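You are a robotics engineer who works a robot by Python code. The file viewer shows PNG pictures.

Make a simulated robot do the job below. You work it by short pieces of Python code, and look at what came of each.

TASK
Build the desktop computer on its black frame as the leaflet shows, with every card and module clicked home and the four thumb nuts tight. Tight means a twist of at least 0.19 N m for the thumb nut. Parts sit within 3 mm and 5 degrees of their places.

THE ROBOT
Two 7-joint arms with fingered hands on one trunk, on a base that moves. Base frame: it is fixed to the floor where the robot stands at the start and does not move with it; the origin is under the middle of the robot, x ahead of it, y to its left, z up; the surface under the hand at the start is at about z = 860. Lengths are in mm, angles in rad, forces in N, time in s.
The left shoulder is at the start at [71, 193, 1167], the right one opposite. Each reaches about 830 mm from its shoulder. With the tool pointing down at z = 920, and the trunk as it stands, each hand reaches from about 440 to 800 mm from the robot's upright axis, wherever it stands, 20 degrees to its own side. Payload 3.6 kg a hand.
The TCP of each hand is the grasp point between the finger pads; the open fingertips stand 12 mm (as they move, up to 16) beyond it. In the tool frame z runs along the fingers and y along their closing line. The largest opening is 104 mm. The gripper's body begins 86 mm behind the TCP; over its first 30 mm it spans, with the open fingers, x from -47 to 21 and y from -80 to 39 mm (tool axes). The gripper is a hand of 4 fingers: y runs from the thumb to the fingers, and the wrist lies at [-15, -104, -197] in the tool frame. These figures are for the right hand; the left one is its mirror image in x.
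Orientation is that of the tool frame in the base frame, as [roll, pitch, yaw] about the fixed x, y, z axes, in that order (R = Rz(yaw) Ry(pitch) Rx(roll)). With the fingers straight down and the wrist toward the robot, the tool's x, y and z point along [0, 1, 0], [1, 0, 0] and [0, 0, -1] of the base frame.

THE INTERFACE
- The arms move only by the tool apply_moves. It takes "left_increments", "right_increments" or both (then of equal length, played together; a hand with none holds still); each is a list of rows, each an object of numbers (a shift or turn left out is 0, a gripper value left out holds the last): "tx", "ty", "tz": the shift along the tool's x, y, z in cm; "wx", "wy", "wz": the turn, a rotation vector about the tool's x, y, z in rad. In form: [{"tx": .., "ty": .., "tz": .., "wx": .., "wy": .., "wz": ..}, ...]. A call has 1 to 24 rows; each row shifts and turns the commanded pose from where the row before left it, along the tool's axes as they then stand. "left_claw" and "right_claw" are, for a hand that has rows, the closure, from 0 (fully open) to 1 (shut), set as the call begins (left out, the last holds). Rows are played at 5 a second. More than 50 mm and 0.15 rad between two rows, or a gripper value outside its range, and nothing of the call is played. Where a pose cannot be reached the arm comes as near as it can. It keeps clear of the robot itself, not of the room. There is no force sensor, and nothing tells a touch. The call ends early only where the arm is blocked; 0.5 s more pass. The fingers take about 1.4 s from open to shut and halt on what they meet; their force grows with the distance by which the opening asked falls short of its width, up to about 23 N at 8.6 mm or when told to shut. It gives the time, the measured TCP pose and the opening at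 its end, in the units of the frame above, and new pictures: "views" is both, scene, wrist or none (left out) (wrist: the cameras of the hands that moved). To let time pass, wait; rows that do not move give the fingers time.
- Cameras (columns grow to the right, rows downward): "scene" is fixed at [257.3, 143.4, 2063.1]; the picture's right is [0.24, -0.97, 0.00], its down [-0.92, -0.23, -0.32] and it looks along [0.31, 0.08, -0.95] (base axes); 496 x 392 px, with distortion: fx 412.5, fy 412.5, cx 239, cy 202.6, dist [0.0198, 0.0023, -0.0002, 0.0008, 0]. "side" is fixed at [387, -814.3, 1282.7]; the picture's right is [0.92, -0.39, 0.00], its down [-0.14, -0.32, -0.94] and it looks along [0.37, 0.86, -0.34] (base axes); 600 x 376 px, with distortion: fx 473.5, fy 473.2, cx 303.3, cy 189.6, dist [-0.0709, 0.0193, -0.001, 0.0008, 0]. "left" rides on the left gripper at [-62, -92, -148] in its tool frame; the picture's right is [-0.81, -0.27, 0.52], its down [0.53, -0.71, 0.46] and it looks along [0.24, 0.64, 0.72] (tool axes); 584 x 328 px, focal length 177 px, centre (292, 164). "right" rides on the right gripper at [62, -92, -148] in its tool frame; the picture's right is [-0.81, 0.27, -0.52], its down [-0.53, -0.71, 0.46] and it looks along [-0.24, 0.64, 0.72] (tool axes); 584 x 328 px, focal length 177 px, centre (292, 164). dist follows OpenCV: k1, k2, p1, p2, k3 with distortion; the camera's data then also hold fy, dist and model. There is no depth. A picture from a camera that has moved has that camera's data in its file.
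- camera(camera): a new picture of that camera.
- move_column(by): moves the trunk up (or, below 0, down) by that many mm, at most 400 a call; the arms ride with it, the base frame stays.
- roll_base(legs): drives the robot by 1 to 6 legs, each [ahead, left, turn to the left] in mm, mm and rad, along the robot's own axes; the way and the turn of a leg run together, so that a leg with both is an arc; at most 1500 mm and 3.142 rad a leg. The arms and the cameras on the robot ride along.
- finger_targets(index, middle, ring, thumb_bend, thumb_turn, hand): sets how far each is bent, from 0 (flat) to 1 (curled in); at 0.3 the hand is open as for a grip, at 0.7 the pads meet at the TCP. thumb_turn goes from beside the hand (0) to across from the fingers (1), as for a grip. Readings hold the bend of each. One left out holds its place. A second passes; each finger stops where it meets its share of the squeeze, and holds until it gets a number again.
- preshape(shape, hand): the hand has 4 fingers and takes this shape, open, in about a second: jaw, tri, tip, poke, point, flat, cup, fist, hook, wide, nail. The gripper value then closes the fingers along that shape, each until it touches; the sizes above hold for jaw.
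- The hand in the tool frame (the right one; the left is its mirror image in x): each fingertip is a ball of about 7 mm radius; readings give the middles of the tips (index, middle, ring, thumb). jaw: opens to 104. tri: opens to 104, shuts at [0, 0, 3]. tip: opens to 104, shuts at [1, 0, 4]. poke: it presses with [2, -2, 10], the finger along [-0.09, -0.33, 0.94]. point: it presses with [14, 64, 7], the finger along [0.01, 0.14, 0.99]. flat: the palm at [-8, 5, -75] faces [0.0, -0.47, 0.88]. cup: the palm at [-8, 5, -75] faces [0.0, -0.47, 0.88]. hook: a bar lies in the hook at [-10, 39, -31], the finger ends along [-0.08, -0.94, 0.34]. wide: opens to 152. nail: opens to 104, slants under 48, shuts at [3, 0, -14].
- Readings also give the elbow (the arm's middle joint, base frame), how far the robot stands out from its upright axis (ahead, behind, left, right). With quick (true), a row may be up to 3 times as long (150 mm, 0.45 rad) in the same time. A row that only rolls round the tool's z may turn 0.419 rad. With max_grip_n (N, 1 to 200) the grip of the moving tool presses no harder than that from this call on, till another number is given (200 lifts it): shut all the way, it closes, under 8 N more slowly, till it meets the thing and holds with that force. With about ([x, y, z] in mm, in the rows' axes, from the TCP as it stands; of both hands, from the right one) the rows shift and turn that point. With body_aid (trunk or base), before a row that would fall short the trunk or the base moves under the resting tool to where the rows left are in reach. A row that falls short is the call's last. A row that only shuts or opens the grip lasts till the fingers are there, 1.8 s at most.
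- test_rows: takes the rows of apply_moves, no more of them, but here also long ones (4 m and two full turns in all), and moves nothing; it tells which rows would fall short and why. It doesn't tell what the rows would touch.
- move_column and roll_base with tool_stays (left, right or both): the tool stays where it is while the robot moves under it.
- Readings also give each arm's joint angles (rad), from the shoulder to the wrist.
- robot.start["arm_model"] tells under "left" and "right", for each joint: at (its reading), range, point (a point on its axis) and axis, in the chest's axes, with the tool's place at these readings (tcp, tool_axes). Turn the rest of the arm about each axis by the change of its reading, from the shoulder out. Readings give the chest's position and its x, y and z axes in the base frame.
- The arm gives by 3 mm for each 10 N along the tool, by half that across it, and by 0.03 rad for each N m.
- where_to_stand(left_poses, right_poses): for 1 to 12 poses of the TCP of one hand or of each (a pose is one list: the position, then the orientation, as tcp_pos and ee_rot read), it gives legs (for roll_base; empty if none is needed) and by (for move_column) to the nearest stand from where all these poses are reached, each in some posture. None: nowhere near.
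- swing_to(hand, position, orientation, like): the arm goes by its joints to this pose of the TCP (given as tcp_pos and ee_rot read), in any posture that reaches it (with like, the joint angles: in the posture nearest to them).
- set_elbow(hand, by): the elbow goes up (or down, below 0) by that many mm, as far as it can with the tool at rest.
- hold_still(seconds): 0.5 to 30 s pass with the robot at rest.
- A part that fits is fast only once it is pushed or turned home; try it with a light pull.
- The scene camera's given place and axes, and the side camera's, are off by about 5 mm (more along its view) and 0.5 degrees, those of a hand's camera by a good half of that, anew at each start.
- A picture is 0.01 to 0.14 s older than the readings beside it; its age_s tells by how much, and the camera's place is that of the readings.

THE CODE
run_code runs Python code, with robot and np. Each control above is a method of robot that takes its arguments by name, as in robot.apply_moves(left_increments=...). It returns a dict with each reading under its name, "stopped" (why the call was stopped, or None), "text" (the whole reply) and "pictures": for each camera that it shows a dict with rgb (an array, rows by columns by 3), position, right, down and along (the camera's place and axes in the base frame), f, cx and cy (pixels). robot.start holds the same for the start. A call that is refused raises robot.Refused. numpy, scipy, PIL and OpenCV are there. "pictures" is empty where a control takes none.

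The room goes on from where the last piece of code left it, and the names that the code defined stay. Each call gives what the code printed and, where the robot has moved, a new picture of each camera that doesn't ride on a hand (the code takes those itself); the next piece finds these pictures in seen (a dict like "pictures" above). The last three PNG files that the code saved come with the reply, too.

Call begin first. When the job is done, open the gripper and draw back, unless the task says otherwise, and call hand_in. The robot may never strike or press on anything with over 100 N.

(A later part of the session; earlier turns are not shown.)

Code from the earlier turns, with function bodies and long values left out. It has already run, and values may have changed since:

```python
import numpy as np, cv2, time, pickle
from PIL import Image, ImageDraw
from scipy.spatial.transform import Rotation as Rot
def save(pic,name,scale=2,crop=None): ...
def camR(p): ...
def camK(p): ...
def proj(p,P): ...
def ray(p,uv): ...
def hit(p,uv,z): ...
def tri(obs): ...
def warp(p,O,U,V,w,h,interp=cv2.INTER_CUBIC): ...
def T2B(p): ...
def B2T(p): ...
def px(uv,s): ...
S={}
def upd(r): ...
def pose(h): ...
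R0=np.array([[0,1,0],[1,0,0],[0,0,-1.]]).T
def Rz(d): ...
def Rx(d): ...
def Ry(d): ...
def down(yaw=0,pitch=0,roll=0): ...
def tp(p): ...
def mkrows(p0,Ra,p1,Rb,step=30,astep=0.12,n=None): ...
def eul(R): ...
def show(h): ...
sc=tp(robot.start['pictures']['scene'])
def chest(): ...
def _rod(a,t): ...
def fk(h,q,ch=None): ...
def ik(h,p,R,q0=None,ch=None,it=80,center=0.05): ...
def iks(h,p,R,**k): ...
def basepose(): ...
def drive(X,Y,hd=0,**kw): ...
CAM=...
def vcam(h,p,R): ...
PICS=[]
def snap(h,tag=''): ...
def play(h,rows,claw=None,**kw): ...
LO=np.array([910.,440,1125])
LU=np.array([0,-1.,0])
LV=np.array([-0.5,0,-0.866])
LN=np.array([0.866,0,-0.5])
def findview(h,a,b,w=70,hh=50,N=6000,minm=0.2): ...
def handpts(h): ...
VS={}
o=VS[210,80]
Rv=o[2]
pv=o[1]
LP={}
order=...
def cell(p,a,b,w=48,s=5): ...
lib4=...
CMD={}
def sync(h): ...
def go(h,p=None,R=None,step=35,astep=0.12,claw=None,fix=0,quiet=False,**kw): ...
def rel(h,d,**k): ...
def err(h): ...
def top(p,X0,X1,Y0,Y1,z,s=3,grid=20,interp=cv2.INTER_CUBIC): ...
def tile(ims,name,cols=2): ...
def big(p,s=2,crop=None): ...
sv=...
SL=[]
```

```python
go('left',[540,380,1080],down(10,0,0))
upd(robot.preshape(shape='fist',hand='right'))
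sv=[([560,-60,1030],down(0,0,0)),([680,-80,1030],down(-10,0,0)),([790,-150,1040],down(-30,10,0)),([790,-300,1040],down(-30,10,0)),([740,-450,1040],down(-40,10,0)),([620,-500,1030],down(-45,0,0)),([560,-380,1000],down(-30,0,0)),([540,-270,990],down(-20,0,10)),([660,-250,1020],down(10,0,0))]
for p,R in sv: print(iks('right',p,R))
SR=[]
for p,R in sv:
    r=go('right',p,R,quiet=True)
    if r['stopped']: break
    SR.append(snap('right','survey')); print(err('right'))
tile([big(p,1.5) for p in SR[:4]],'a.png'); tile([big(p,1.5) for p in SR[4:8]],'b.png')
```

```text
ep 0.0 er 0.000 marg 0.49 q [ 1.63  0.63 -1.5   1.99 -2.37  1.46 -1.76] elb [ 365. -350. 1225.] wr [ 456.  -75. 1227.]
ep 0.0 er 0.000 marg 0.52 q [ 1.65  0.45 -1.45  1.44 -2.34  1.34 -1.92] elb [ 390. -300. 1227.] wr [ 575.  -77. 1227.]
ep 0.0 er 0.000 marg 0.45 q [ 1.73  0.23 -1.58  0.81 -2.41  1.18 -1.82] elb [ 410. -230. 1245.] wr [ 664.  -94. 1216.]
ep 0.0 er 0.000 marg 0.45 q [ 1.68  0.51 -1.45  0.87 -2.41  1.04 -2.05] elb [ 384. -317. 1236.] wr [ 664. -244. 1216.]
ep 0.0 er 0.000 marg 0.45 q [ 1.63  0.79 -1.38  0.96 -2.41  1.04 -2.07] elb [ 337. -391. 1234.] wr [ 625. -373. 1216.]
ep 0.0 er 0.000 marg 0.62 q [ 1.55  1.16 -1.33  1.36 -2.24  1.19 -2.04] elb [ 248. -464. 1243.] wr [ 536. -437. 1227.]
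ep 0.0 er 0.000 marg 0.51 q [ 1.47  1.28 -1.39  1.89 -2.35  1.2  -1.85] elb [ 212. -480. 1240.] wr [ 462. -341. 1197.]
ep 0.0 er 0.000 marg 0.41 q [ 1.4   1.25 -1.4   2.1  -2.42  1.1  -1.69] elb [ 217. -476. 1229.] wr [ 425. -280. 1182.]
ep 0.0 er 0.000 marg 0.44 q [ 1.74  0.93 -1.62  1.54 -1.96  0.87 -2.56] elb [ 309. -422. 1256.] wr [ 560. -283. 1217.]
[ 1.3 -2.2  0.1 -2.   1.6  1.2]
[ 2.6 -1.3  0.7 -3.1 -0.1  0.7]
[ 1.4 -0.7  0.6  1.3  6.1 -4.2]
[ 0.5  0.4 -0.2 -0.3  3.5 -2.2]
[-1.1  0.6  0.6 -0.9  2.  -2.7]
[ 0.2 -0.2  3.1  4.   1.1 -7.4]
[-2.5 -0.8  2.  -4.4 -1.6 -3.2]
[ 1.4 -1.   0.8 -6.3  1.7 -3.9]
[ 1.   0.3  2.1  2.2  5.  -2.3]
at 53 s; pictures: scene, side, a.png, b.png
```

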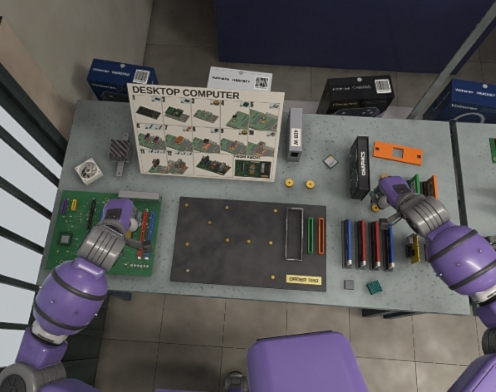

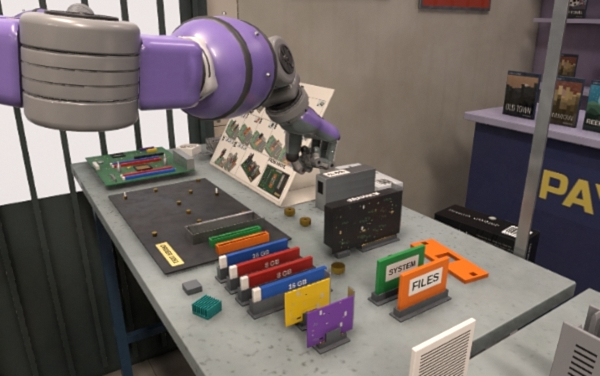

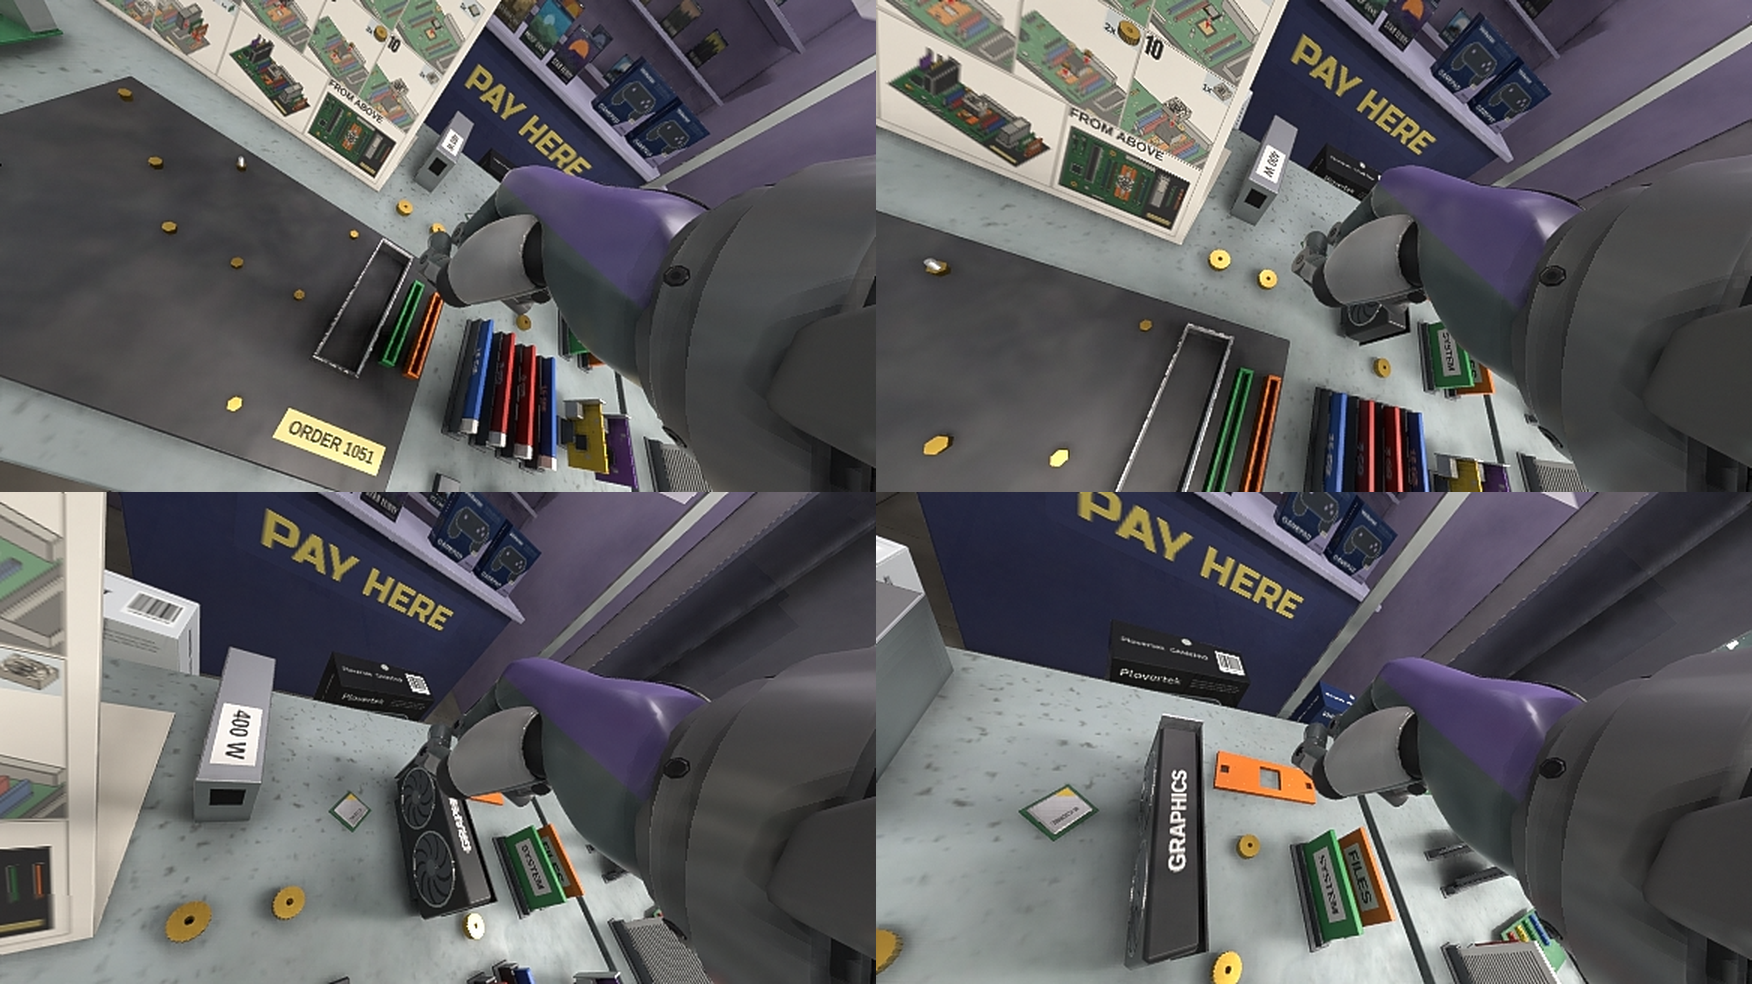

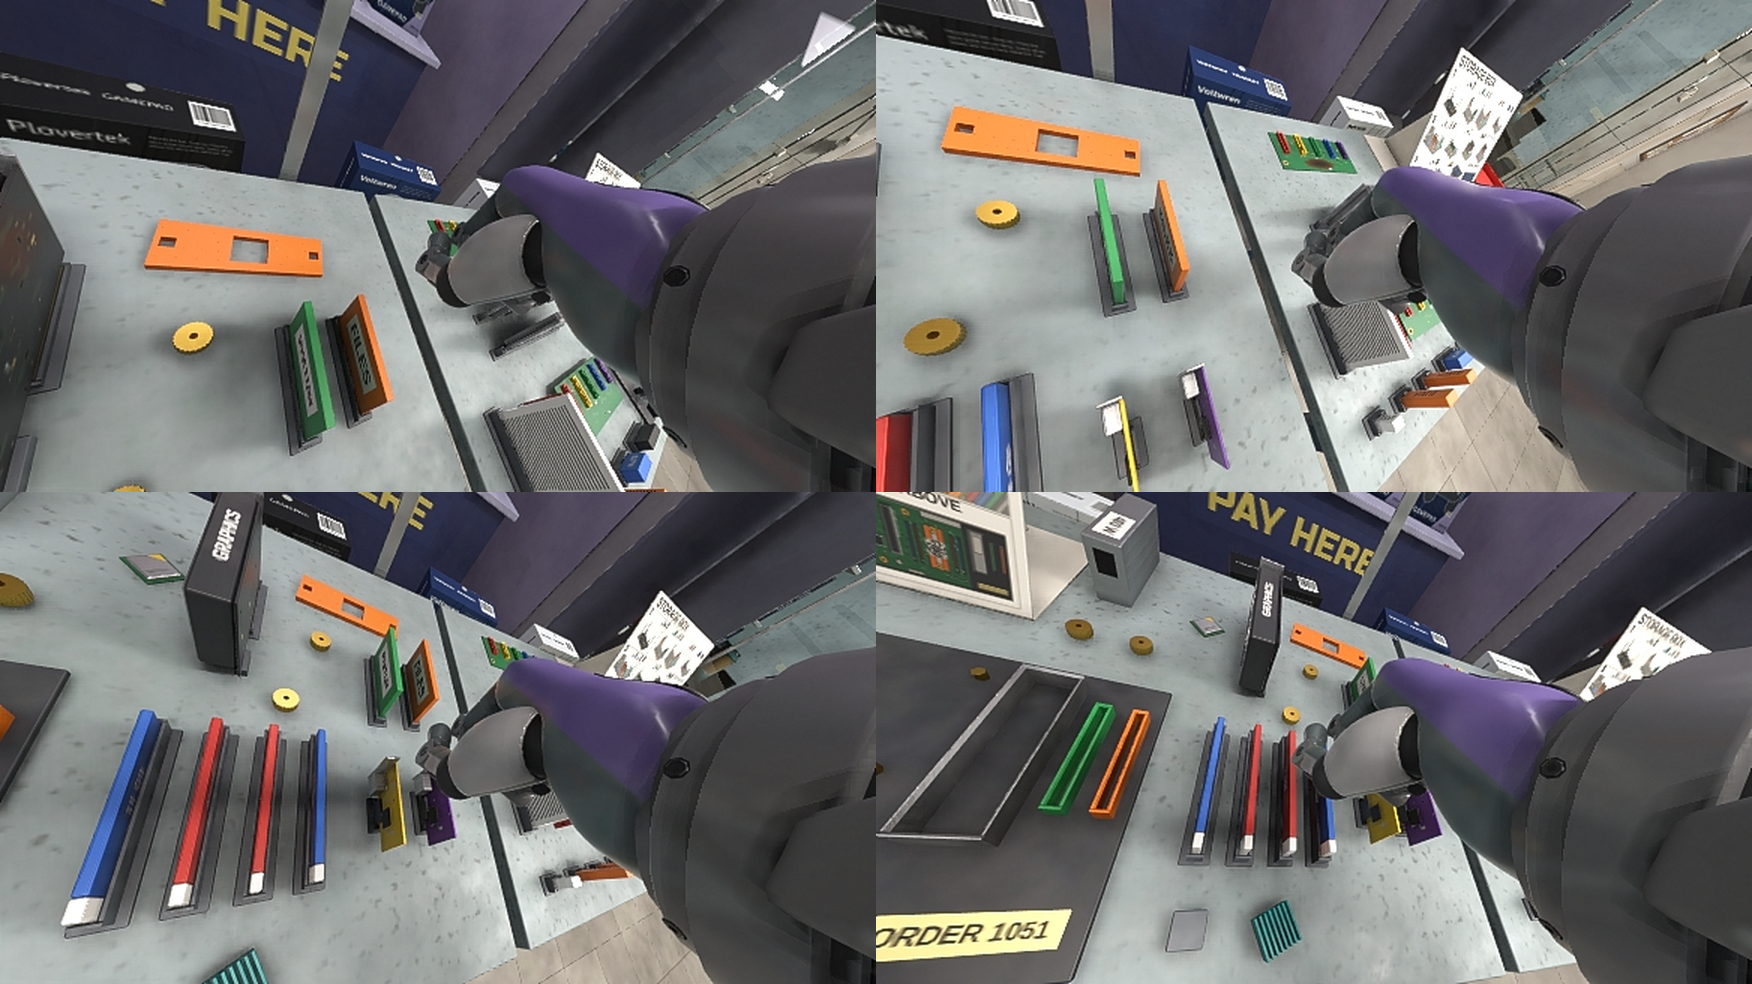

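```python
lib5 = r'''
from scipy.optimize import least_squares
from scipy.sparse import lil_matrix
def hmask(h,poly=None):
    m=np.full((328,584),255,np.uint8)
    poly=poly or [(0,108),(125,135),(222,108),(258,110),(318,165),(318,205),(292,220),(238,218),(210,265),(170,295),(145,328),(0,328)]
    cv2.fillPoly(m,[np.array(poly,np.int32)],0)
    return m if h=='left' else m[:,::-1].copy()
def gwarp(p,O,U,V,w,h,mask=None):
    j,i=np.meshgrid(np.arange(w),np.arange(h))
    P=np.asarray(O,float)+j[...,None]*np.asarray(U,float)+i[...,None]*np.asarray(V,float)
    uv=proj(p,P).astype(np.float32)
    g=cv2.cvtColor(p['rgb'],cv2.COLOR_RGB2GRAY).astype(np.float32)
    im=cv2.remap(g,uv[...,0],uv[...,1],cv2.INTER_CUBIC)
    if mask is None: mask=hmask(p['h']) if p.get('h') in ('left','right') else np.full(g.shape,255,np.uint8)
    m=cv2.remap(mask,uv[...,0],uv[...,1],cv2.INTER_NEAREST)
    m[((P-p['position'])@p['along'])<10]=0
    du=np.gradient(uv,axis=1);dv=np.gradient(uv,axis=0)
    a=(du**2).sum(-1);b=(dv**2).sum(-1);c=(du*dv).sum(-1)
    res=np.sqrt(np.maximum((a+b)/2-np.sqrt(((a-b)/2)**2+c*c),0))/np.linalg.norm(U)
    return im,m>0,res
def ncc_sub(T,I):
    r=cv2.matchTemplate(I,T,cv2.TM_CCOEFF_NORMED); i,j=np.unravel_index(np.argmax(r),r.shape)
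    if not(0<i<r.shape[0]-1 and 0<j<r.shape[1]-1): return None
    dx=(r[i,j-1]-r[i,j+1])/(2*(r[i,j-1]-2*r[i,j]+r[i,j+1])-1e-9); dy=(r[i-1,j]-r[i+1,j])/(2*(r[i-1,j]-2*r[i,j]+r[i+1,j])-1e-9)
    return j+dx,i+dy,r[i,j]
def tracks(pics,O,U,V,W,H,excl=None,s=1.5,half=20,srch=12,minres=0.38,stepmm=16,thr=0.8):
    U=np.array(U,float)/s;V=np.array(V,float)/s;w=int(W*s);h=int(H*s);O=np.array(O,float)
    Ws=[]
    for p in pics:
        im,m,res=gwarp(p,O,U,V,w,h)
        m&=res>minres
        if excl is not None: m&=~excl(p,O,U,V,w,h)
        im=cv2.GaussianBlur(im,(0,0),1.2*s/1.5)-cv2.GaussianBlur(im,(0,0),7)
        Ws.append((im,m,res))
    out=[];r=half+srch
    for i in range(r,h-r,int(stepmm*s)):
        for j in range(r,w-r,int(stepmm*s)):
            ks=[k for k,(im,m,res) in enumerate(Ws) if m[i-half-3:i+half+4,j-half-3:j+half+4].all()]
            if len(ks)<2: continue
            k0=max(ks,key=lambda k:Ws[k][2][i,j]); T=Ws[k0][0][i-half:i+half+1,j-half:j+half+1]
            gx=np.gradient(T,axis=1);gy=np.gradient(T,axis=0); ev=np.linalg.eigvalsh([[(gx*gx).sum(),(gx*gy).sum()],[(gx*gy).sum(),(gy*gy).sum()]])
            if ev[0]<0.2*ev[1]: continue
            P=O+j*U+i*V; ob=[(pics[k0]['id'],proj(pics[k0],P))]
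            for k in ks:
                if k==k0: continue
                o=ncc_sub(T,Ws[k][0][i-r:i+r+1,j-r:j+r+1])
                if o and o[2]>thr: ob.append((pics[k]['id'],proj(pics[k],P+(o[0]-srch)*U+(o[1]-srch)*V)))
            if len(ob)>=2: out.append((P,ob))
    return out
def shiftcam(p,d,base=None):
    "d: 3 shift (camera axes), 3 rotation (camera axes)"
    q=dict(p); A=camR(p); u,_,vt=np.linalg.svd(A); A=u@vt
    q['position']=p['position']+np.asarray(d[:3])@A; A=Rot.from_rotvec(d[3:6]).as_matrix().T@A
    q['right'],q['down'],q['along']=A; return q
'''
open('lib5.py','w').write(lib5); exec(lib5)
t=time.time()
leafp=[p for p in PICS if p['tag']=='leaf']
allp=PICS[:]
TRt=tracks(SR,[1000,10,860],[0,-1,0],[-1,0,0],550,600,thr=0.75)
TRt2=tracks(SL+SR,[760,690,860],[0,-1,0],[-1,0,0],850,360,thr=0.75)
TRb=tracks(SL,[690,668,876],[0,-1,0],[-1,0,0],300,244,thr=0.8)
TRl=tracks(leafp+SL+SR,LO,LU,LV,420,297,thr=0.8,stepmm=22)
print(len(TRt),len(TRt2),len(TRb),len(TRl),time.time()-t)
for n,TR in (('t',TRt),('t2',TRt2),('b',TRb),('l',TRl)):
    Z=[];E=[]
    for P,ob in TR:
        if len(ob)<3: continue
        X,e=tri([(PICS[k],uv) for k,uv in ob]); Z.append(X[2]-P[2]); E.append(np.sqrt(np.mean(np.square(e))))
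    print(n,len(Z),np.percentile(Z,[10,50,90]).round(1),np.percentile(E,[10,50,90]).round(2))
```

```text
234 366 150 179 21.58629560470581
t 65 [1.7 4.  6.4] [0.29 0.64 0.75]
t2 175 [ 0.3 17.1 19.8] [0.4  0.54 1.27]
b 99 [1.9 3.1 5.6] [0.31 0.48 0.62]
l 177 [-1.6 -0.4  0.8] [0.53 0.73 1.68]
at 53 s; pictures: none, as the robot has not moved
```

```python
def BA(TR,pics,sp=0.5,sr=0.002,su=0.3,he0=None,nfev=40):
    ids=sorted({k for P,ob in TR for k,uv in ob}); ix={k:i for i,k in enumerate(ids)}
    oc=np.array([ix[k] for P,ob in TR for k,uv in ob]); op=np.array([j for j,(P,ob) in enumerate(TR) for _ in ob]); uv=np.array([uv for P,ob in TR for k,uv in ob])
    hs=np.array([0 if PICS[k]['h']=='left' else 1 for k in ids]); C=np.array([PICS[k]['position'] for k in ids]); A=np.array([camR(shiftcam(PICS[k],np.zeros(6))) for k in ids])
    X0=np.array([P for P,ob in TR]); n=len(ids); m=len(TR)
    sc6=np.array([1,1,1,.003,.003,.003])
    def unpack(x): return x[:12].reshape(2,6)*sc6,x[12:12+6*n].reshape(n,6)*sc6,x[12+6*n:].reshape(m,3)+X0
    def f(x):
        he,dp,X=unpack(x); d=he[hs]+dp
        Cc=C+np.einsum('ni,nij->nj',d[:,:3],A); Ac=np.transpose(Rot.from_rotvec(d[:,3:]).as_matrix(),(0,2,1))@A
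        Y=np.einsum('nij,nj->ni',Ac[oc],X[op]-Cc[oc]); e=176.9*Y[:,:2]/Y[:,2:]+[292,164]-uv
        return np.r_[(e/su).ravel(),(dp/[sp,sp,sp,sr,sr,sr]).ravel(),(he/[4,4,4,.02,.02,.02]).ravel()]
    Sp=lil_matrix((2*len(oc)+6*n+12,12+6*n+3*m),dtype=int)
    for o in range(len(oc)):
        for r in (2*o,2*o+1):
            Sp[r,hs[oc[o]]*6:hs[oc[o]]*6+6]=1; Sp[r,12+6*oc[o]:18+6*oc[o]]=1; Sp[r,12+6*n+3*op[o]:15+6*n+3*op[o]]=1
    for i in range(6*n): Sp[2*len(oc)+i,12+i]=1
    for i in range(12): Sp[2*len(oc)+6*n+i,i]=1
    x=np.zeros(12+6*n+3*m)
    from scipy.optimize._numdiff import approx_derivative, group_columns
    import scipy.sparse as sps, scipy.sparse.linalg as spl
    Sp=Sp.tocsr(); g=group_columns(Sp)
    for it in range(12):
        r=f(x); J=approx_derivative(f,x,method='2-point',sparsity=(Sp,g),abs_step=1e-4)
        w=np.ones(len(r)); e2=(r[:2*len(oc)].reshape(-1,2)**2).sum(1); w[:2*len(oc)]=np.repeat(1/(1+e2/(4 if it>2 else 30)),2)
        Jw=sps.diags(w)@J; H=(J.T@Jw+1e-4*sps.eye(len(x))).tocsc(); x-=spl.spsolve(H,Jw.T@r)
    he,dp,X=unpack(x); e=f(x)[:2*len(oc)].reshape(-1,2)*su
    return he,dict(zip(ids,dp)),X,e
TR=TRt+TRt2+TRb+TRl
t=time.time(); he,dp,X,e=BA(TR,PICS,su=0.2); print(time.time()-t)
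print(he.round(4)); print('median err',np.median(np.linalg.norm(e,axis=1)))
D=np.array(list(dp.values())); print((D*[1,1,1,1e3,1e3,1e3]).round(1)); print(D.std(0))
i=0
for n,T_ in (('t',TRt),('t2',TRt2),('b',TRb)):
    Xs=X[i:i+len(T_)]; i+=len(T_); print(n,np.percentile(Xs[:,2],[10,25,50,75,90]).round(1))
```

```text
3.2011022567749023
[[ 1.0787  1.6279  0.3119 -0.0017  0.0027 -0.003 ]
 [-1.8259  4.8372  1.3266 -0.0069 -0.0027  0.0009]]
median err 0.055080323327735305
[[ 0.5  0.3 -0.3 -0.8  0.8  0.4]
 [ 0.2  0.3  0.5 -1.2  0.3 -1.5]
 [-0.6  0.5  0.7 -0.8 -1.9 -0.2]
 [-0.3 -0.3 -0.   0.5 -0.5 -0.1]
 [ 0.3  0.1 -0.3 -0.9  1.2 -0.2]
 [ 0.4  0.3  0.2  0.4  0.8  0.8]
 [ 0.2  0.   0.6 -2.2  0.2  0.7]
 [ 0.6 -0.6 -0.1  0.4  1.   0.2]
 [-0.1 -0.6 -0.5  1.2  0.4  1.1]
 [ 0.4  0.6  1.3 -1.9 -0.1 -1.1]
 [-0.5 -0.2 -0.4  0.2  1.   0.3]
 [ 0.4  0.4  0.5 -0.9  1.8  0.4]
 [-0.3 -0.  -1.5  1.1  1.1 -0.1]
 [-0.2  0.   0.3  0.1 -0.  -0.2]
 [-0.4  0.5  0.2 -0.   0.8 -1.9]
 [ 0.   0.3 -0.2  1.2  1.3 -1.1]
 [-1.1 -0.4  0.6 -0.3 -1.1  2.4]
 [-0.4 -0.5 -0.9  0.8 -1.8 -0.2]
 [ 0.1  0.1  0.6  1.  -1.5 -0.8]
 [ 0.3 -0.6 -0.8  0.3 -1.4 -1.6]
 [-0.2 -0.3 -0.1 -0.5 -1.1 -0.5]
 [ 0.6  0.1 -0.4  2.3 -1.4  3.1]
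 [-0.2  0.4  1.1  0.8  1.  -2. ]
 [ 0.2  0.2 -0.3 -0.4  2.2 -1.4]
 [-0.   0.4 -0.  -2.1 -0.6 -1.3]
 [-0.  -0.3 -0.2  1.5 -0.6  0.8]
 [ 0.2  0.1  0.1 -0.5 -0.7 -0.8]
 [ 0.1 -0.3 -0.5  1.  -0.5  0.3]
 [ 0.3 -0.1 -0.1 -0.1  0.   1.2]
 [ 0.5  0.1 -0.3 -0.6  0.2  1.3]
 [-1.1 -0.4  0.5  0.5 -1.   2. ]]
[0.43224587 0.34930922 0.57427017 0.00105014 0.00108687 0.00121845]
t [858.6 859.  859.3 860.5 867. ]
t2 [859.1 862.1 876.5 878.5 880.8]
b [877.8 878.  878.4 879.9 884.2]
at 53 s; pictures: none, as the robot has not moved
```

```python
lib6 = r'''
OBS={ # boxes in table frame: x0,x1,y0,y1,z0,z1
 'table':(398,1020,-2000,690,800,860),'wall':(-1000,2000,745,900,0,3000),'frame':(435,698,-145,308,860,885),
 'board':(445,694,362,670,860,888),'io':(668,694,362,485,860,910),'fan':(715,810,555,650,860,885),'cooler':(750,900,475,550,860,925),
 'psu':(838,1000,-62,-18,860,945),'gpu':(722,905,-268,-222,860,975),'ram':(505,660,-340,-185,860,900),'cards':(535,630,-465,-375,860,935),'drives':(685,800,-470,-380,860,935),
 'pole':(1020,1100,-480,-400,0,2000),'next':(420,1020,-2000,-590,860,1000)}
def sdist(P,skip=()):
    P=np.atleast_2d(P); ds={}
    for k,b in OBS.items():
        if k in skip: continue
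        lo=np.array(b[::2]);hi=np.array(b[1::2]); d=np.maximum(lo-P,P-hi)
        ds[k]=np.linalg.norm(np.maximum(d,0),axis=1)+np.minimum(d.max(1),0)
    L=np.stack([(P-LO)@LU,(P-LO)@LV,(P-LO)@LN],1); d=np.maximum(np.array([0,0,0])-L,L-np.array([420,300,100]))
    ds['leaf']=np.linalg.norm(np.maximum(d,0),axis=1)+np.minimum(d.max(1),0)
    return ds
def hand_sph(h,shape='fist'):
    s=-1 if h=='left' else 1
    L=[(-12,-15,-100,45),(-15,-62,-143,48),(-15,-104,-197,66),(62,-92,-148,25),(25,-80,-148,25)]
    if shape=='fist': L+=[(-12,0,-58,42),(20,28,-25,16),(-28,20,-50,22),(5,-25,-55,25)]
    elif shape=='jaw': L+=[(x,59,3,9) for x in(6,-11,-28)]+[(0,-60,2,9),(0,-50,-35,14),(0,-30,-70,22),(8,50,-45,16),(-30,50,-45,16)]
    elif shape=='shut': L+=[(x,12,3,9) for x in(6,-11,-28)]+[(0,-12,2,9),(0,-28,-30,14),(0,-28,-70,22),(8,35,-40,16),(-30,35,-40,16)]
    L=np.array(L,float); L[:,0]*=s; return L
def body_sph(h,p,R,shape='fist',q=None,ch=None):
    L=hand_sph(h,shape); P=p+L[:,:3]@R.T; r=L[:,3]
    if q is not None:
        pts=fk(h,q,ch)[2]; w,e,sh=pts[5],pts[3],pts[1]
        P=np.vstack([P]+[w+(e-w)*t for t in(.3,.5,.75,1)]+[e+(sh-e)*t for t in(.3,.6)]); r=np.r_[r,62,70,55,72,62,62]
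    return P,r
def clear(h,p,R,shape='fist',q=None,skip=(),ch=None,other=None):
    P,r=body_sph(h,p,R,shape,q,ch); ds={k:(d-r).min() for k,d in sdist(P,skip).items()}
    if other is not None: ds['other']=(np.linalg.norm(P[:,None]-other[0][None],axis=2)-r[:,None]-other[1][None]).min()
    k=min(ds,key=ds.get); return round(float(ds[k]),1),k
def ypr(R): return (Rot.from_matrix(R@R0.T).as_euler('ZYX',degrees=True)*[1,-1,1]).round(1)
def planview(h,T,az,el,dist,tol=12,N=4000,minc=20,minm=0.2,other=None,rad=30,yr=(-90,90),pr=(-20,70),rr=(-70,70),top=60,skip=(),seed=0,tw=0.15):
    "camera at azimuth az (deg, direction from target to camera), elevation el, distance range"
    rg=np.random.default_rng(seed); T=np.array(T,float); m=hmask(h); m=cv2.erode(m,np.ones((15,15),np.uint8)); cand=[]
    Rc=CMD[h][1]
    for k in range(N):
        a=np.radians(az+rg.uniform(-tol,tol)); e=np.radians(el+rg.uniform(-1,1)*min(tol,5)); u=np.array([np.cos(a)*np.cos(e),np.sin(a)*np.cos(e),np.sin(e)])
        c=T+u*rg.uniform(*dist); R=down(rg.uniform(*yr),rg.uniform(*pr),rg.uniform(*rr)); p=c-R@CAM[h]['c']; v=vcam(h,p,R)
        if -u@v['along']<0.45: continue
        e1=np.cross(u,[0,0,1]);e1/=np.linalg.norm(e1);e2=np.cross(u,e1)
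        q=proj(v,np.array([T,T+rad*e1,T-rad*e1,T+rad*e2*.6,T-rad*e2*.6]))
        if q[:,0].min()<3 or q[:,0].max()>580 or q[:,1].min()<3 or q[:,1].max()>324 or not m[q[:,1].astype(int),q[:,0].astype(int)].all(): continue
        if clear(h,p,R,skip=skip,other=other)[0]<minc: continue
        sv=np.linalg.svd(np.array([proj(v,T+e1)-q[0],proj(v,T+e2)-q[0]]))[1][1]
        cand.append((sv*(1-tw*np.linalg.norm(Rot.from_matrix(R@Rc.T).as_rotvec())),sv,p,R))
    cand.sort(key=lambda x:-x[0])
    for _,sv,p,R in cand[:top]:
        r=ik(h,p,R)
        if r['ep']<1 and r['marg']>minm:
            c=clear(h,p,R,q=r['q'],skip=skip,other=other)
            if c[0]>=minc:
                print('view',h,'res',round(sv,2),p.round(0),ypr(R),'q',r['q'].round(2),'clear',c); return p,R
    print('no view',len(cand))
def pathclear(h,p1,R1,shape='fist',n=8,skip=(),other=None,start=None):
    p0,Ra=start or CMD[h]; rv=Rot.from_matrix(Ra.T@R1).as_rotvec(); q=None; out=[]
    for t in np.linspace(0,1,n+1)[1:]:
        p=p0+(np.array(p1,float)-p0)*t; R=Ra@Rot.from_rotvec(rv*t).as_matrix(); r=ik(h,p,R,q0=q,it=40); q=r['q']
        out.append((clear(h,p,R,shape,q,skip,other=other),round(r['marg'],2),round(r['ep'],1)))
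    return min(o[0] for o in out),min(o[1] for o in out),max(o[2] for o in out)
def cursph(h,shape='jaw'): return body_sph(h,*pose(h),shape,np.array(S[h+'_joint angles']))
'''
open('lib6.py','w').write(lib6); exec(lib6)
v1=planview('right',[560,380,870],-100,15,(150,300),rad=80,N=8000)
v2=planview('right',[560,100,870],-60,20,(150,300),rad=80,N=8000)
v3=planview('left',[480,500,870],-140,18,(150,300),rad=80,N=8000)
```

```text
view right res 0.86 [691. 186. 903.] [59.5 35.1 -8.4] q [ 1.38 -0.08 -1.77  0.62 -2.44 -0.2  -2.6 ] clear (22.1, 'frame')
no view 0
view left res 1.55 [468. 552. 975.] [-18.4  47.3  67. ] q [ 0.29  1.36 -0.99  1.73 -1.08 -1.44  1.84] clear (37.7, 'table')
at 53 s; pictures: none, as the robot has not moved
```

```python
print(pathclear('left',*v3))
go('left',v3[0]+[0,0,60],v3[1]); show('left'); print(clear('left',*pose('left'),q=np.array(S['left_joint angles'])))
go('left',*v3); show('left'); print(clear('left',*pose('left'),q=np.array(S['left_joint angles'])))
a=snap('left','low'); save(a,'a.png',3)
```

```text
((37.7, 'table'), np.float64(0.31), np.float64(0.0))
  err [-0.2  1.8  1.8] [ 0.006 -0.001 -0.004]
left pos [ 468.   553.6 1036.8] ypr [-19.   47.2  67.4] w 0.0 q [0.255, 1.548, -0.932, 1.92, -0.976, -1.459, 1.806] elb [ 117.  507. 1246.] t 56.0
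(91.4, 'table')
  err [ 0.2  2.8 -0.1] [ 0.006 -0.001 -0.004]
left pos [468.4 554.5 974.9] ypr [-19.   47.2  67.4] w 0.0 q [0.251, 1.358, -0.944, 1.721, -1.093, -1.424, 1.84] elb [ 118.  494. 1189.] t 56.8
(37.1, 'table')
at 57 s; pictures: scene, side, a.png
```

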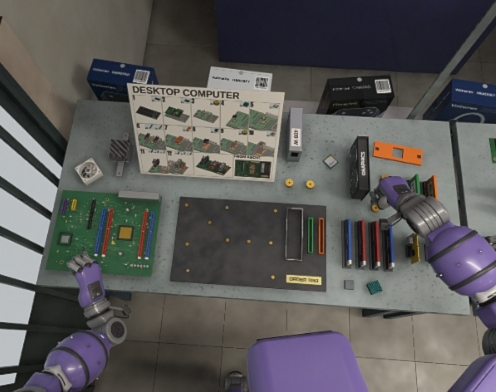

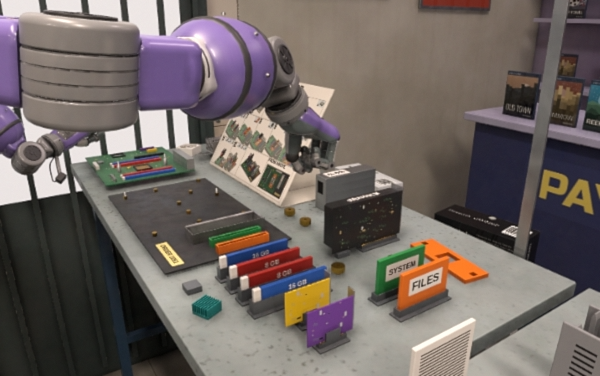

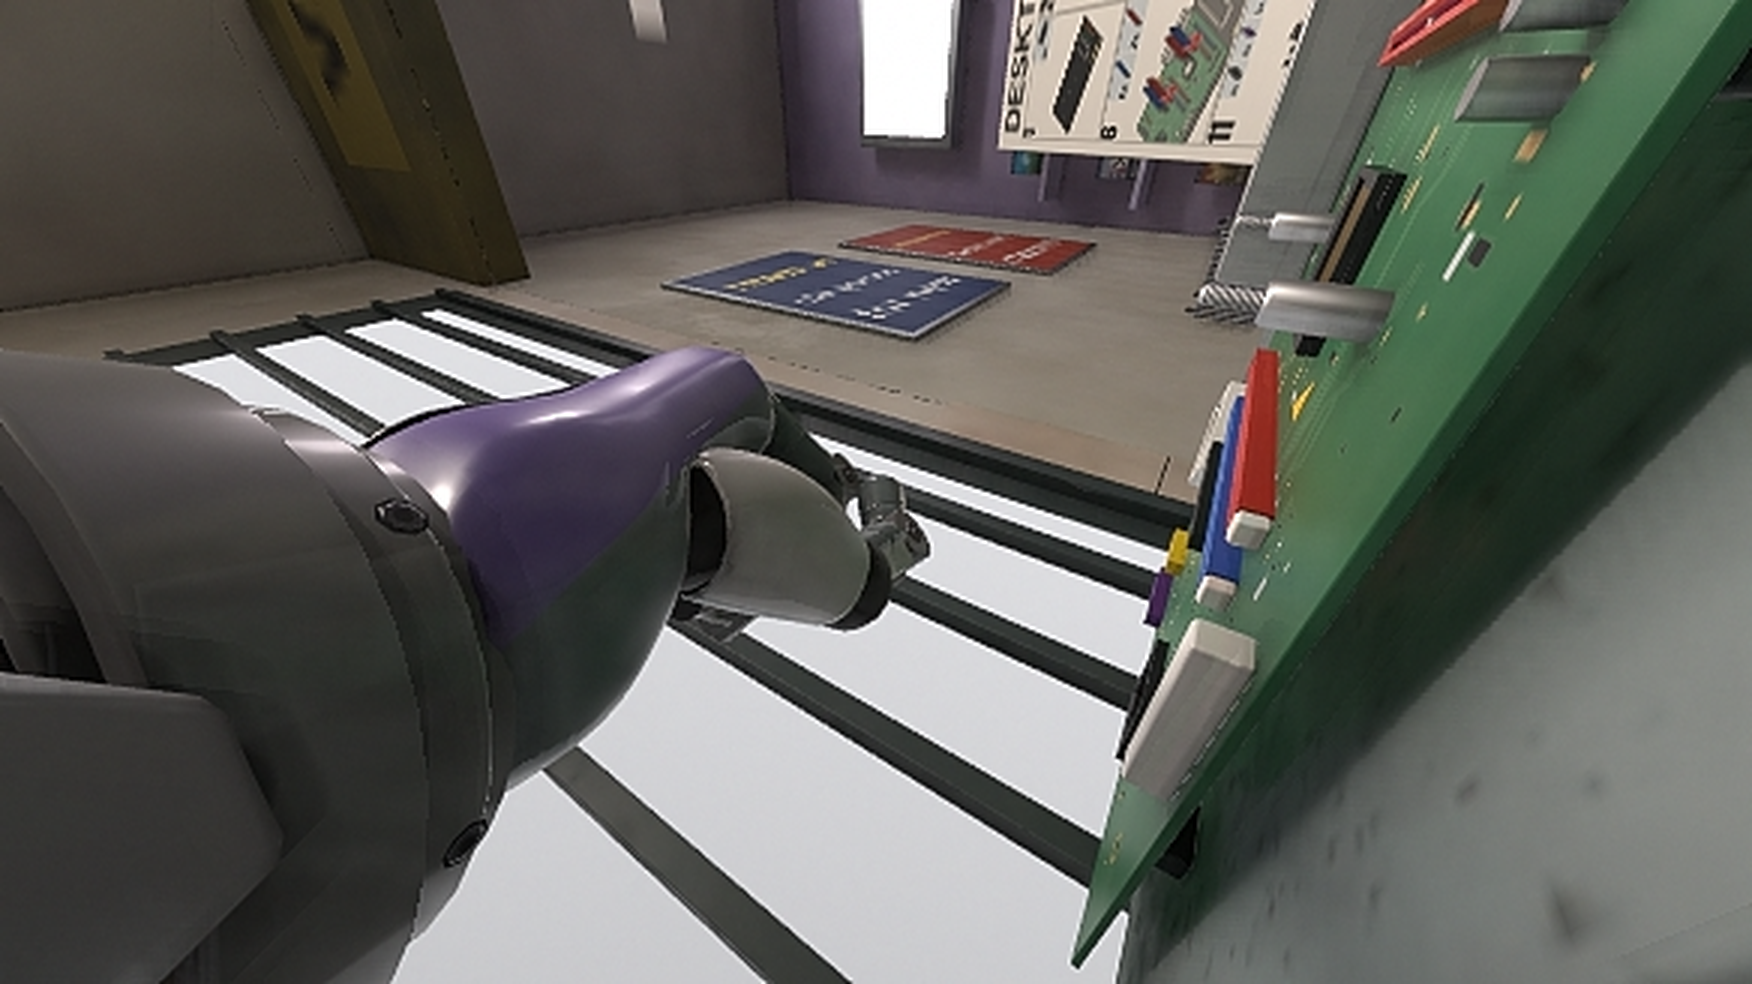

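```python
lib7 = r'''
HE={'left':np.zeros(6),'right':np.zeros(6)}
DP={}
def cal(p):
    if 'calib' in p: return p
    q=shiftcam(p,HE[p['h']]+DP.get(p['id'],np.zeros(6))); q['calib']=1; return q
def look(p,T,w=60,hh=45,s=8,ticks=True):
    "upright view toward T, on the plane through T that faces the camera; half sizes in mm"
    T=np.array(T,float); d=T-p['position']; d/=np.linalg.norm(d); r=np.cross(d,[0,0,1]) if abs(d[2])<0.95 else np.array([0,-1.,0])-d*(-d[1]); r/=np.linalg.norm(r); dn=np.cross(d,r)
    return Image.fromarray(warp(p,T-w*r-hh*dn,r/s,dn/s,int(2*w*s),int(2*hh*s)))
def vert(p,axis,val,a0,a1,z0,z1,s=8,grid=5,lab=10):
    "view rectified on the vertical plane X=val (axis 'x') or Y=val (axis 'y'), as seen from the camera's side"
    if axis=='x':
        sg=-1 if p['position'][0]<val else 1; a=a1 if sg<0 else a0; O=[val,a,z1];U=[0,sg/s,0]
    else:
        sg=1 if p['position'][1]<val else -1; a=a1 if sg<0 else a0; O=[a,val,z1];U=[sg/s,0,0]
    im=Image.fromarray(warp(p,O,U,[0,0,-1/s],int((a1-a0)*s),int((z1-z0)*s))); d=ImageDraw.Draw(im)
    for z in range(int(np.ceil(z0/grid))*grid,int(z1)+1,grid):
        v=(z1-z)*s; d.line([0,v,8,v],fill='cyan')
        if z%lab==0: d.text((10,v-5),str(z),fill='cyan')
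        for b in range(int(np.ceil(a0/grid))*grid,int(a1)+1,grid):
            u=(b-a)*sg*s; d.point([(u,v),(u+1,v),(u-1,v),(u,v+1),(u,v-1)] if (z%lab==0 and b%lab==0) else [(u,v)],fill='cyan')
    for b in range(int(np.ceil(a0/lab))*lab,int(a1)+1,lab):
        u=(b-a)*sg*s; d.line([u,0,u,8],fill='cyan'); d.text((u-8,10),str(b),fill='cyan')
    return im
'''
open('lib7.py','w').write(lib7); exec(lib7)
HE['left'],HE['right']=he; DP.update(dp)
oth=cursph('right','fist')
go('left',[480,540,1040],quiet=True)
NV=[]
for T,az,el,dist,rad in [([560,600,878],-150,45,(150,260),90),([560,450,878],180,45,(150,260),90),([660,560,878],-160,80,(150,260),80),([500,580,878],-90,70,(150,260),70),([600,420,878],-90,80,(150,260),80),([490,430,878],170,80,(150,260),80),([470,290,868],160,70,(130,200),70),([670,165,868],160,60,(130,220),60),([670,165,868],-170,25,(130,220),40)]:
    v=planview('left',T,az,el,dist,rad=rad,other=oth,minc=25)
    if v is None: continue
    pc=pathclear('left',*v,other=oth); print(pc)
    if pc[0][0]<20: 
        rel('left',[0,0,60],quiet=True); pc=pathclear('left',v[0]+[0,0,60],v[1],other=oth); print('up',pc)
        if pc[0][0]<20: continue
        go('left',v[0]+[0,0,60],v[1],quiet=True)
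    r=go('left',*v,quiet=True)
    if r['stopped']: break
    NV.append(snap('left','cal'))
tile([big(p,1) for p in NV],'a.png',3)
a_=cal(a)
tile([vert(a_,'x',447,380,680,850,915,s=5),vert(a_,'x',504,400,540,860,925,s=10)],'b.png',1)
```

```text
view left res 1.4 [570. 670. 971.] [ 3.  30.9 40. ] q [ 0.58  1.3  -0.74  1.29 -0.53 -0.53  1.52] clear (62.2, 'wall')
((62.2, 'wall'), np.float64(0.62), np.float64(0.0))
view left res 1.38 [607. 500. 975.] [-31.8  26.6  44.1] q [ 0.51  1.34 -0.71  1.57 -0.96 -0.29  1.66] clear (77.9, 'board')
((74.1, 'board'), np.float64(0.94), np.float64(0.0))
view left res 0.99 [644. 666. 985.] [41.4  9.3  1.7] q [ 1.47  0.96 -1.2   0.54  1.05 -0.67  0.47] clear (30.0, 'wall')
((30.0, 'wall'), np.float64(0.5), np.float64(0.0))
view left res 1.51 [464. 675. 920.] [55.5  9.1 22.3] q [ 1.19  1.33 -1.38  1.29  0.55 -1.1   1.3 ] clear (35.5, 'wall')
((30.7, 'wall'), np.float64(0.68), np.float64(0.0))
view left res 1.44 [559. 523. 911.] [62.1  0.4 12.9] q [ 1.25  1.03 -1.23  1.27  0.64 -1.39  1.38] clear (27.4, 'board')
((27.4, 'board'), np.float64(0.62), np.float64(0.0))
view left res 1.31 [559. 490. 904.] [-3.3  5.4  1.3] q [ 1.25  1.35 -1.46  1.4   1.48 -0.35  0.03] clear (26.6, 'board')
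((26.6, 'board'), np.float64(0.74), np.float64(0.0))
view left res 1.59 [578. 325. 926.] [-40.6  14.2  22.3] q [ 1.06  1.29 -1.29  1.8   0.56 -0.28  0.33] clear (47.0, 'frame')
((29.4, 'board'), np.float64(0.71), np.float64(0.0))
view left res 1.58 [762. 217. 939.] [-32.4  26.8  20. ] q [ 1.19  0.66 -1.16  1.16  0.46 -0.27  0.37] clear (32.7, 'leaf')
((32.7, 'leaf'), np.float64(0.77), np.float64(0.0))
view left res 1.86 [681. 269. 975.] [-21.6  39.3  57.9] q [ 0.56  0.36 -0.49  1.55 -1.12 -0.81  0.79] clear (27.1, 'frame')
((27.1, 'frame'), np.float64(0.76), np.float64(0.0))
at 74 s; pictures: scene, side, a.png, b.png
```

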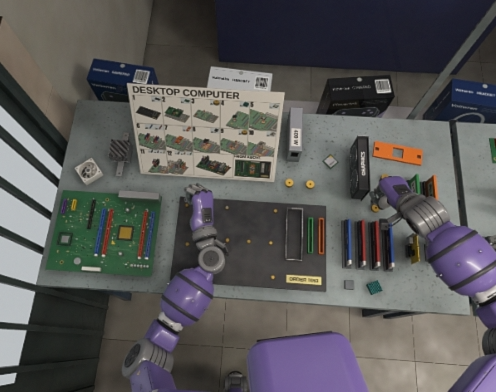

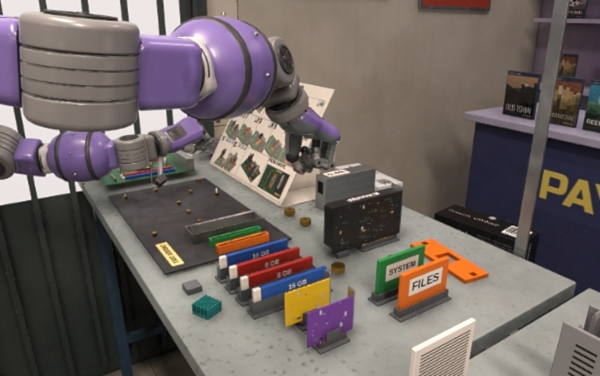

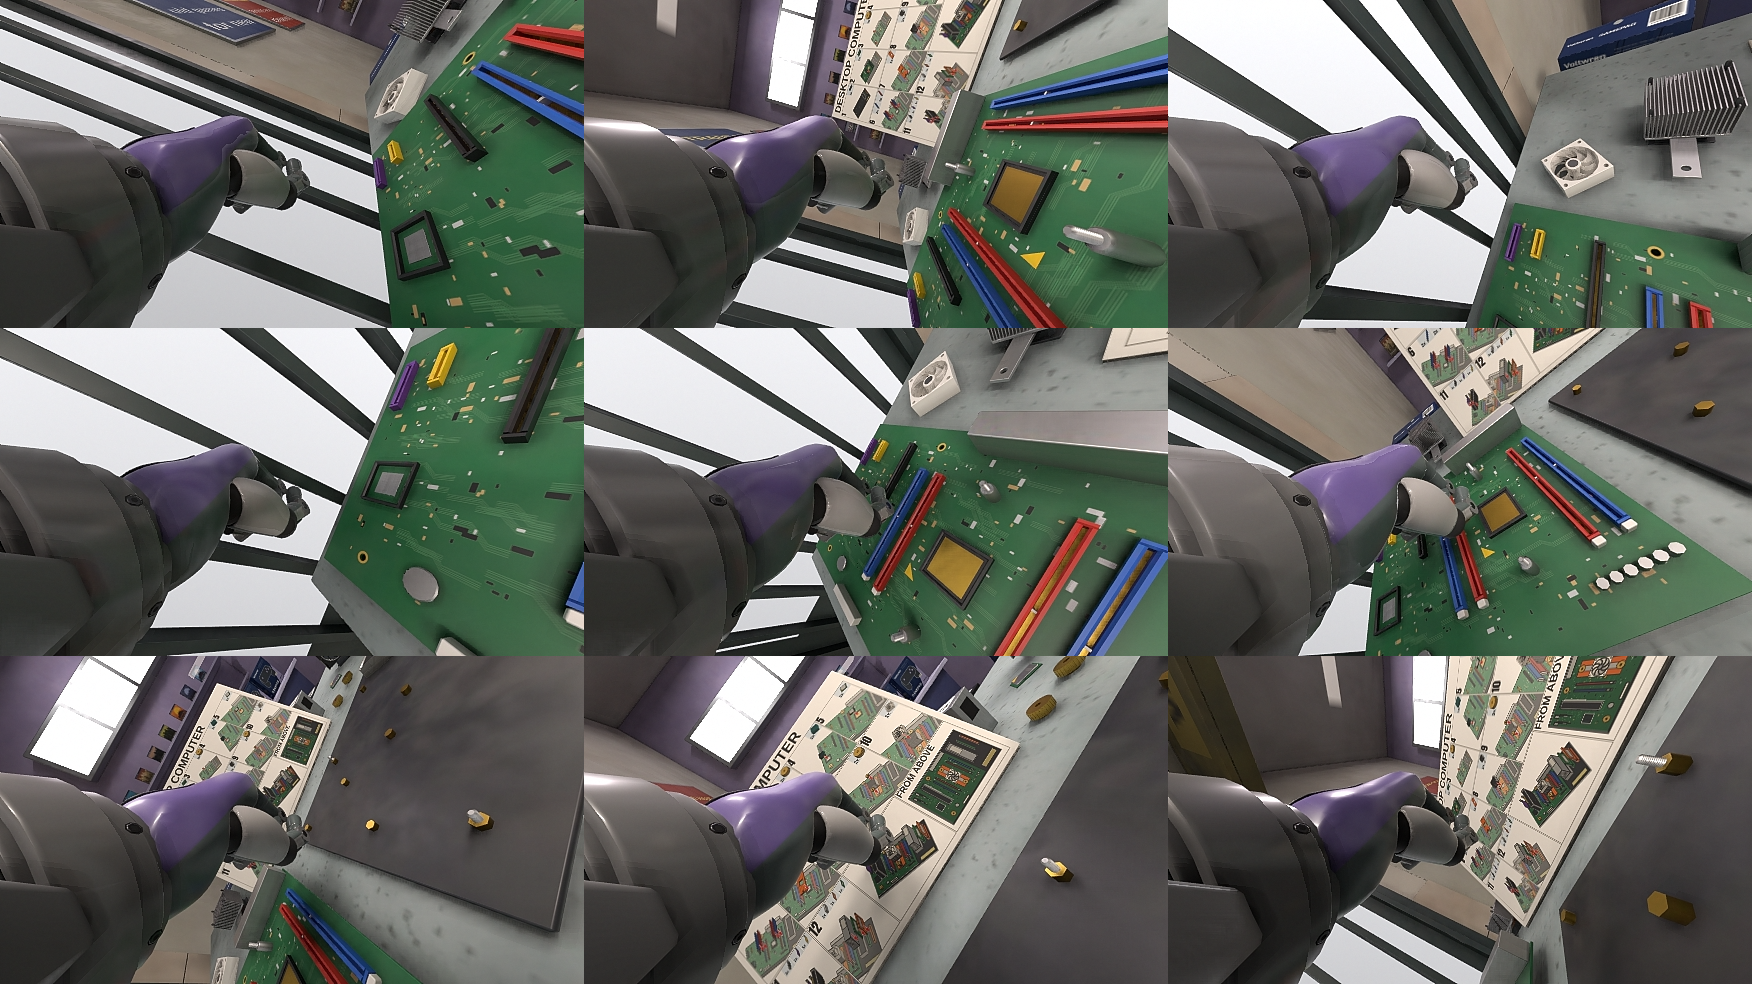

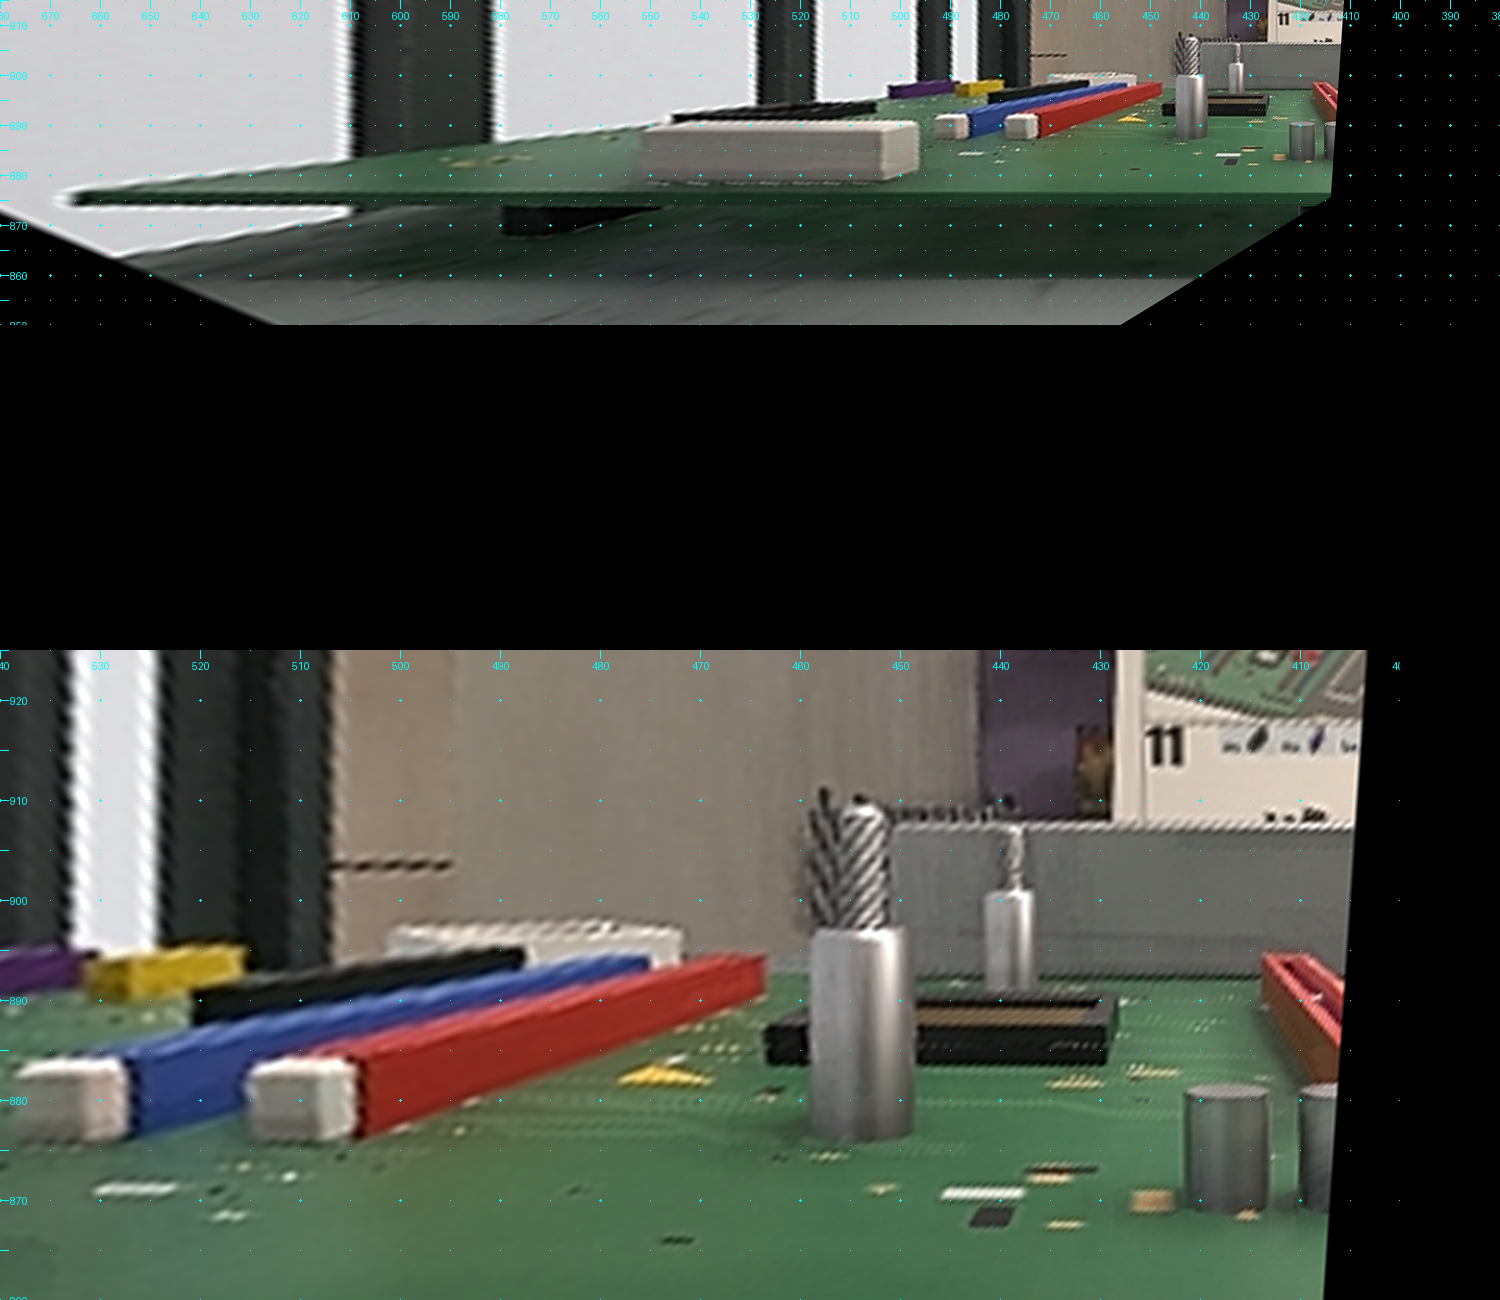

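```python
def goview(h,T,az,el,dist,rad=40,other=None,minc=25,tag='cal',**k):
    v=planview(h,T,az,el,dist,rad=rad,other=other,minc=minc,**k)
    if v is None: return None
    sk=k.get('skip',())
    pc=pathclear(h,*v,other=other,skip=sk)
    if pc[0][0]<minc-7 or pc[2]>2:
        ok=False
        for up in (40,80,130):
            zz=max(CMD[h][0][2],v[0][2])+up; a=np.r_[CMD[h][0][:2],zz]; b=np.r_[v[0][:2],zz]
            pc=pathclear(h,b,v[1],other=other,start=(a,CMD[h][1]),skip=sk)
            if pc[0][0]>=minc-7 and pc[2]<2: ok=True; break
        if not ok: print('no path',pc); return None
        go(h,a,quiet=True); go(h,b,v[1],quiet=True)
    r=go(h,*v,quiet=True)
    if r['stopped']: return None
    return snap(h,tag)
rel('left',[-30,30,70],quiet=True); go('left',[540,420,1080],down(10,0,0),quiet=True)
oth=cursph('left','fist')
NR=[]
for T,az,el,dist,rad in [([760,-60,868],170,60,(130,240),70),([760,-60,868],180,25,(130,240),50),([590,-80,875],150,40,(130,240),80),([580,-260,880],180,65,(130,240),80),([580,-260,880],120,30,(130,260),70),([470,-240,870],170,45,(130,240),60),([580,-420,890],150,45,(130,240),60),([740,-420,890],160,50,(130,240),60),([850,-150,865],170,60,(130,240),50)]:
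    p=goview('right',T,az,el,dist,rad,other=oth)
    if p: NR.append(p)
tile([big(p,1) for p in NR],'a.png',3)
```

```text
view right res 1.45 [ 799. -167.  919.] [  6.3   9.7 -26.9] q [ 1.58  0.09 -1.91  0.5  -2.41  0.71 -2.28] clear (27.1, 'gpu')
view right res 1.15 [ 777. -145.  926.] [ 34.9 -10.9 -65.1] q [ 1.64  0.04 -2.27  0.78 -2.63  0.87 -2.58] clear (36.9, 'table')
view right res 1.5 [ 626. -147.  972.] [ 11.6  10.  -58.7] q [ 1.86  0.15 -2.33  1.59 -2.59  1.66 -1.8 ] clear (69.7, 'frame')
view right res 1.54 [ 671. -305.  926.] [ 31.5  12.7 -23.8] q [ 1.33  1.01 -1.46  1.52 -2.64  0.45 -2.65] clear (29.2, 'gpu')
view right res 1.27 [ 623. -292.  953.] [  7.7  -7.1 -66.4] q [ 1.81  0.47 -2.28  1.57 -2.66  1.54 -2.2 ] clear (25.4, 'ram')
no view 225
no view 203
view right res 1.47 [ 820. -436.  994.] [ 43.1   8.5 -50. ] q [ 1.67  0.54 -2.3   0.4  -2.53 -0.23 -2.55] clear (50.4, 'drives')
no view 59
at 95 s; pictures: scene, side, a.png
```

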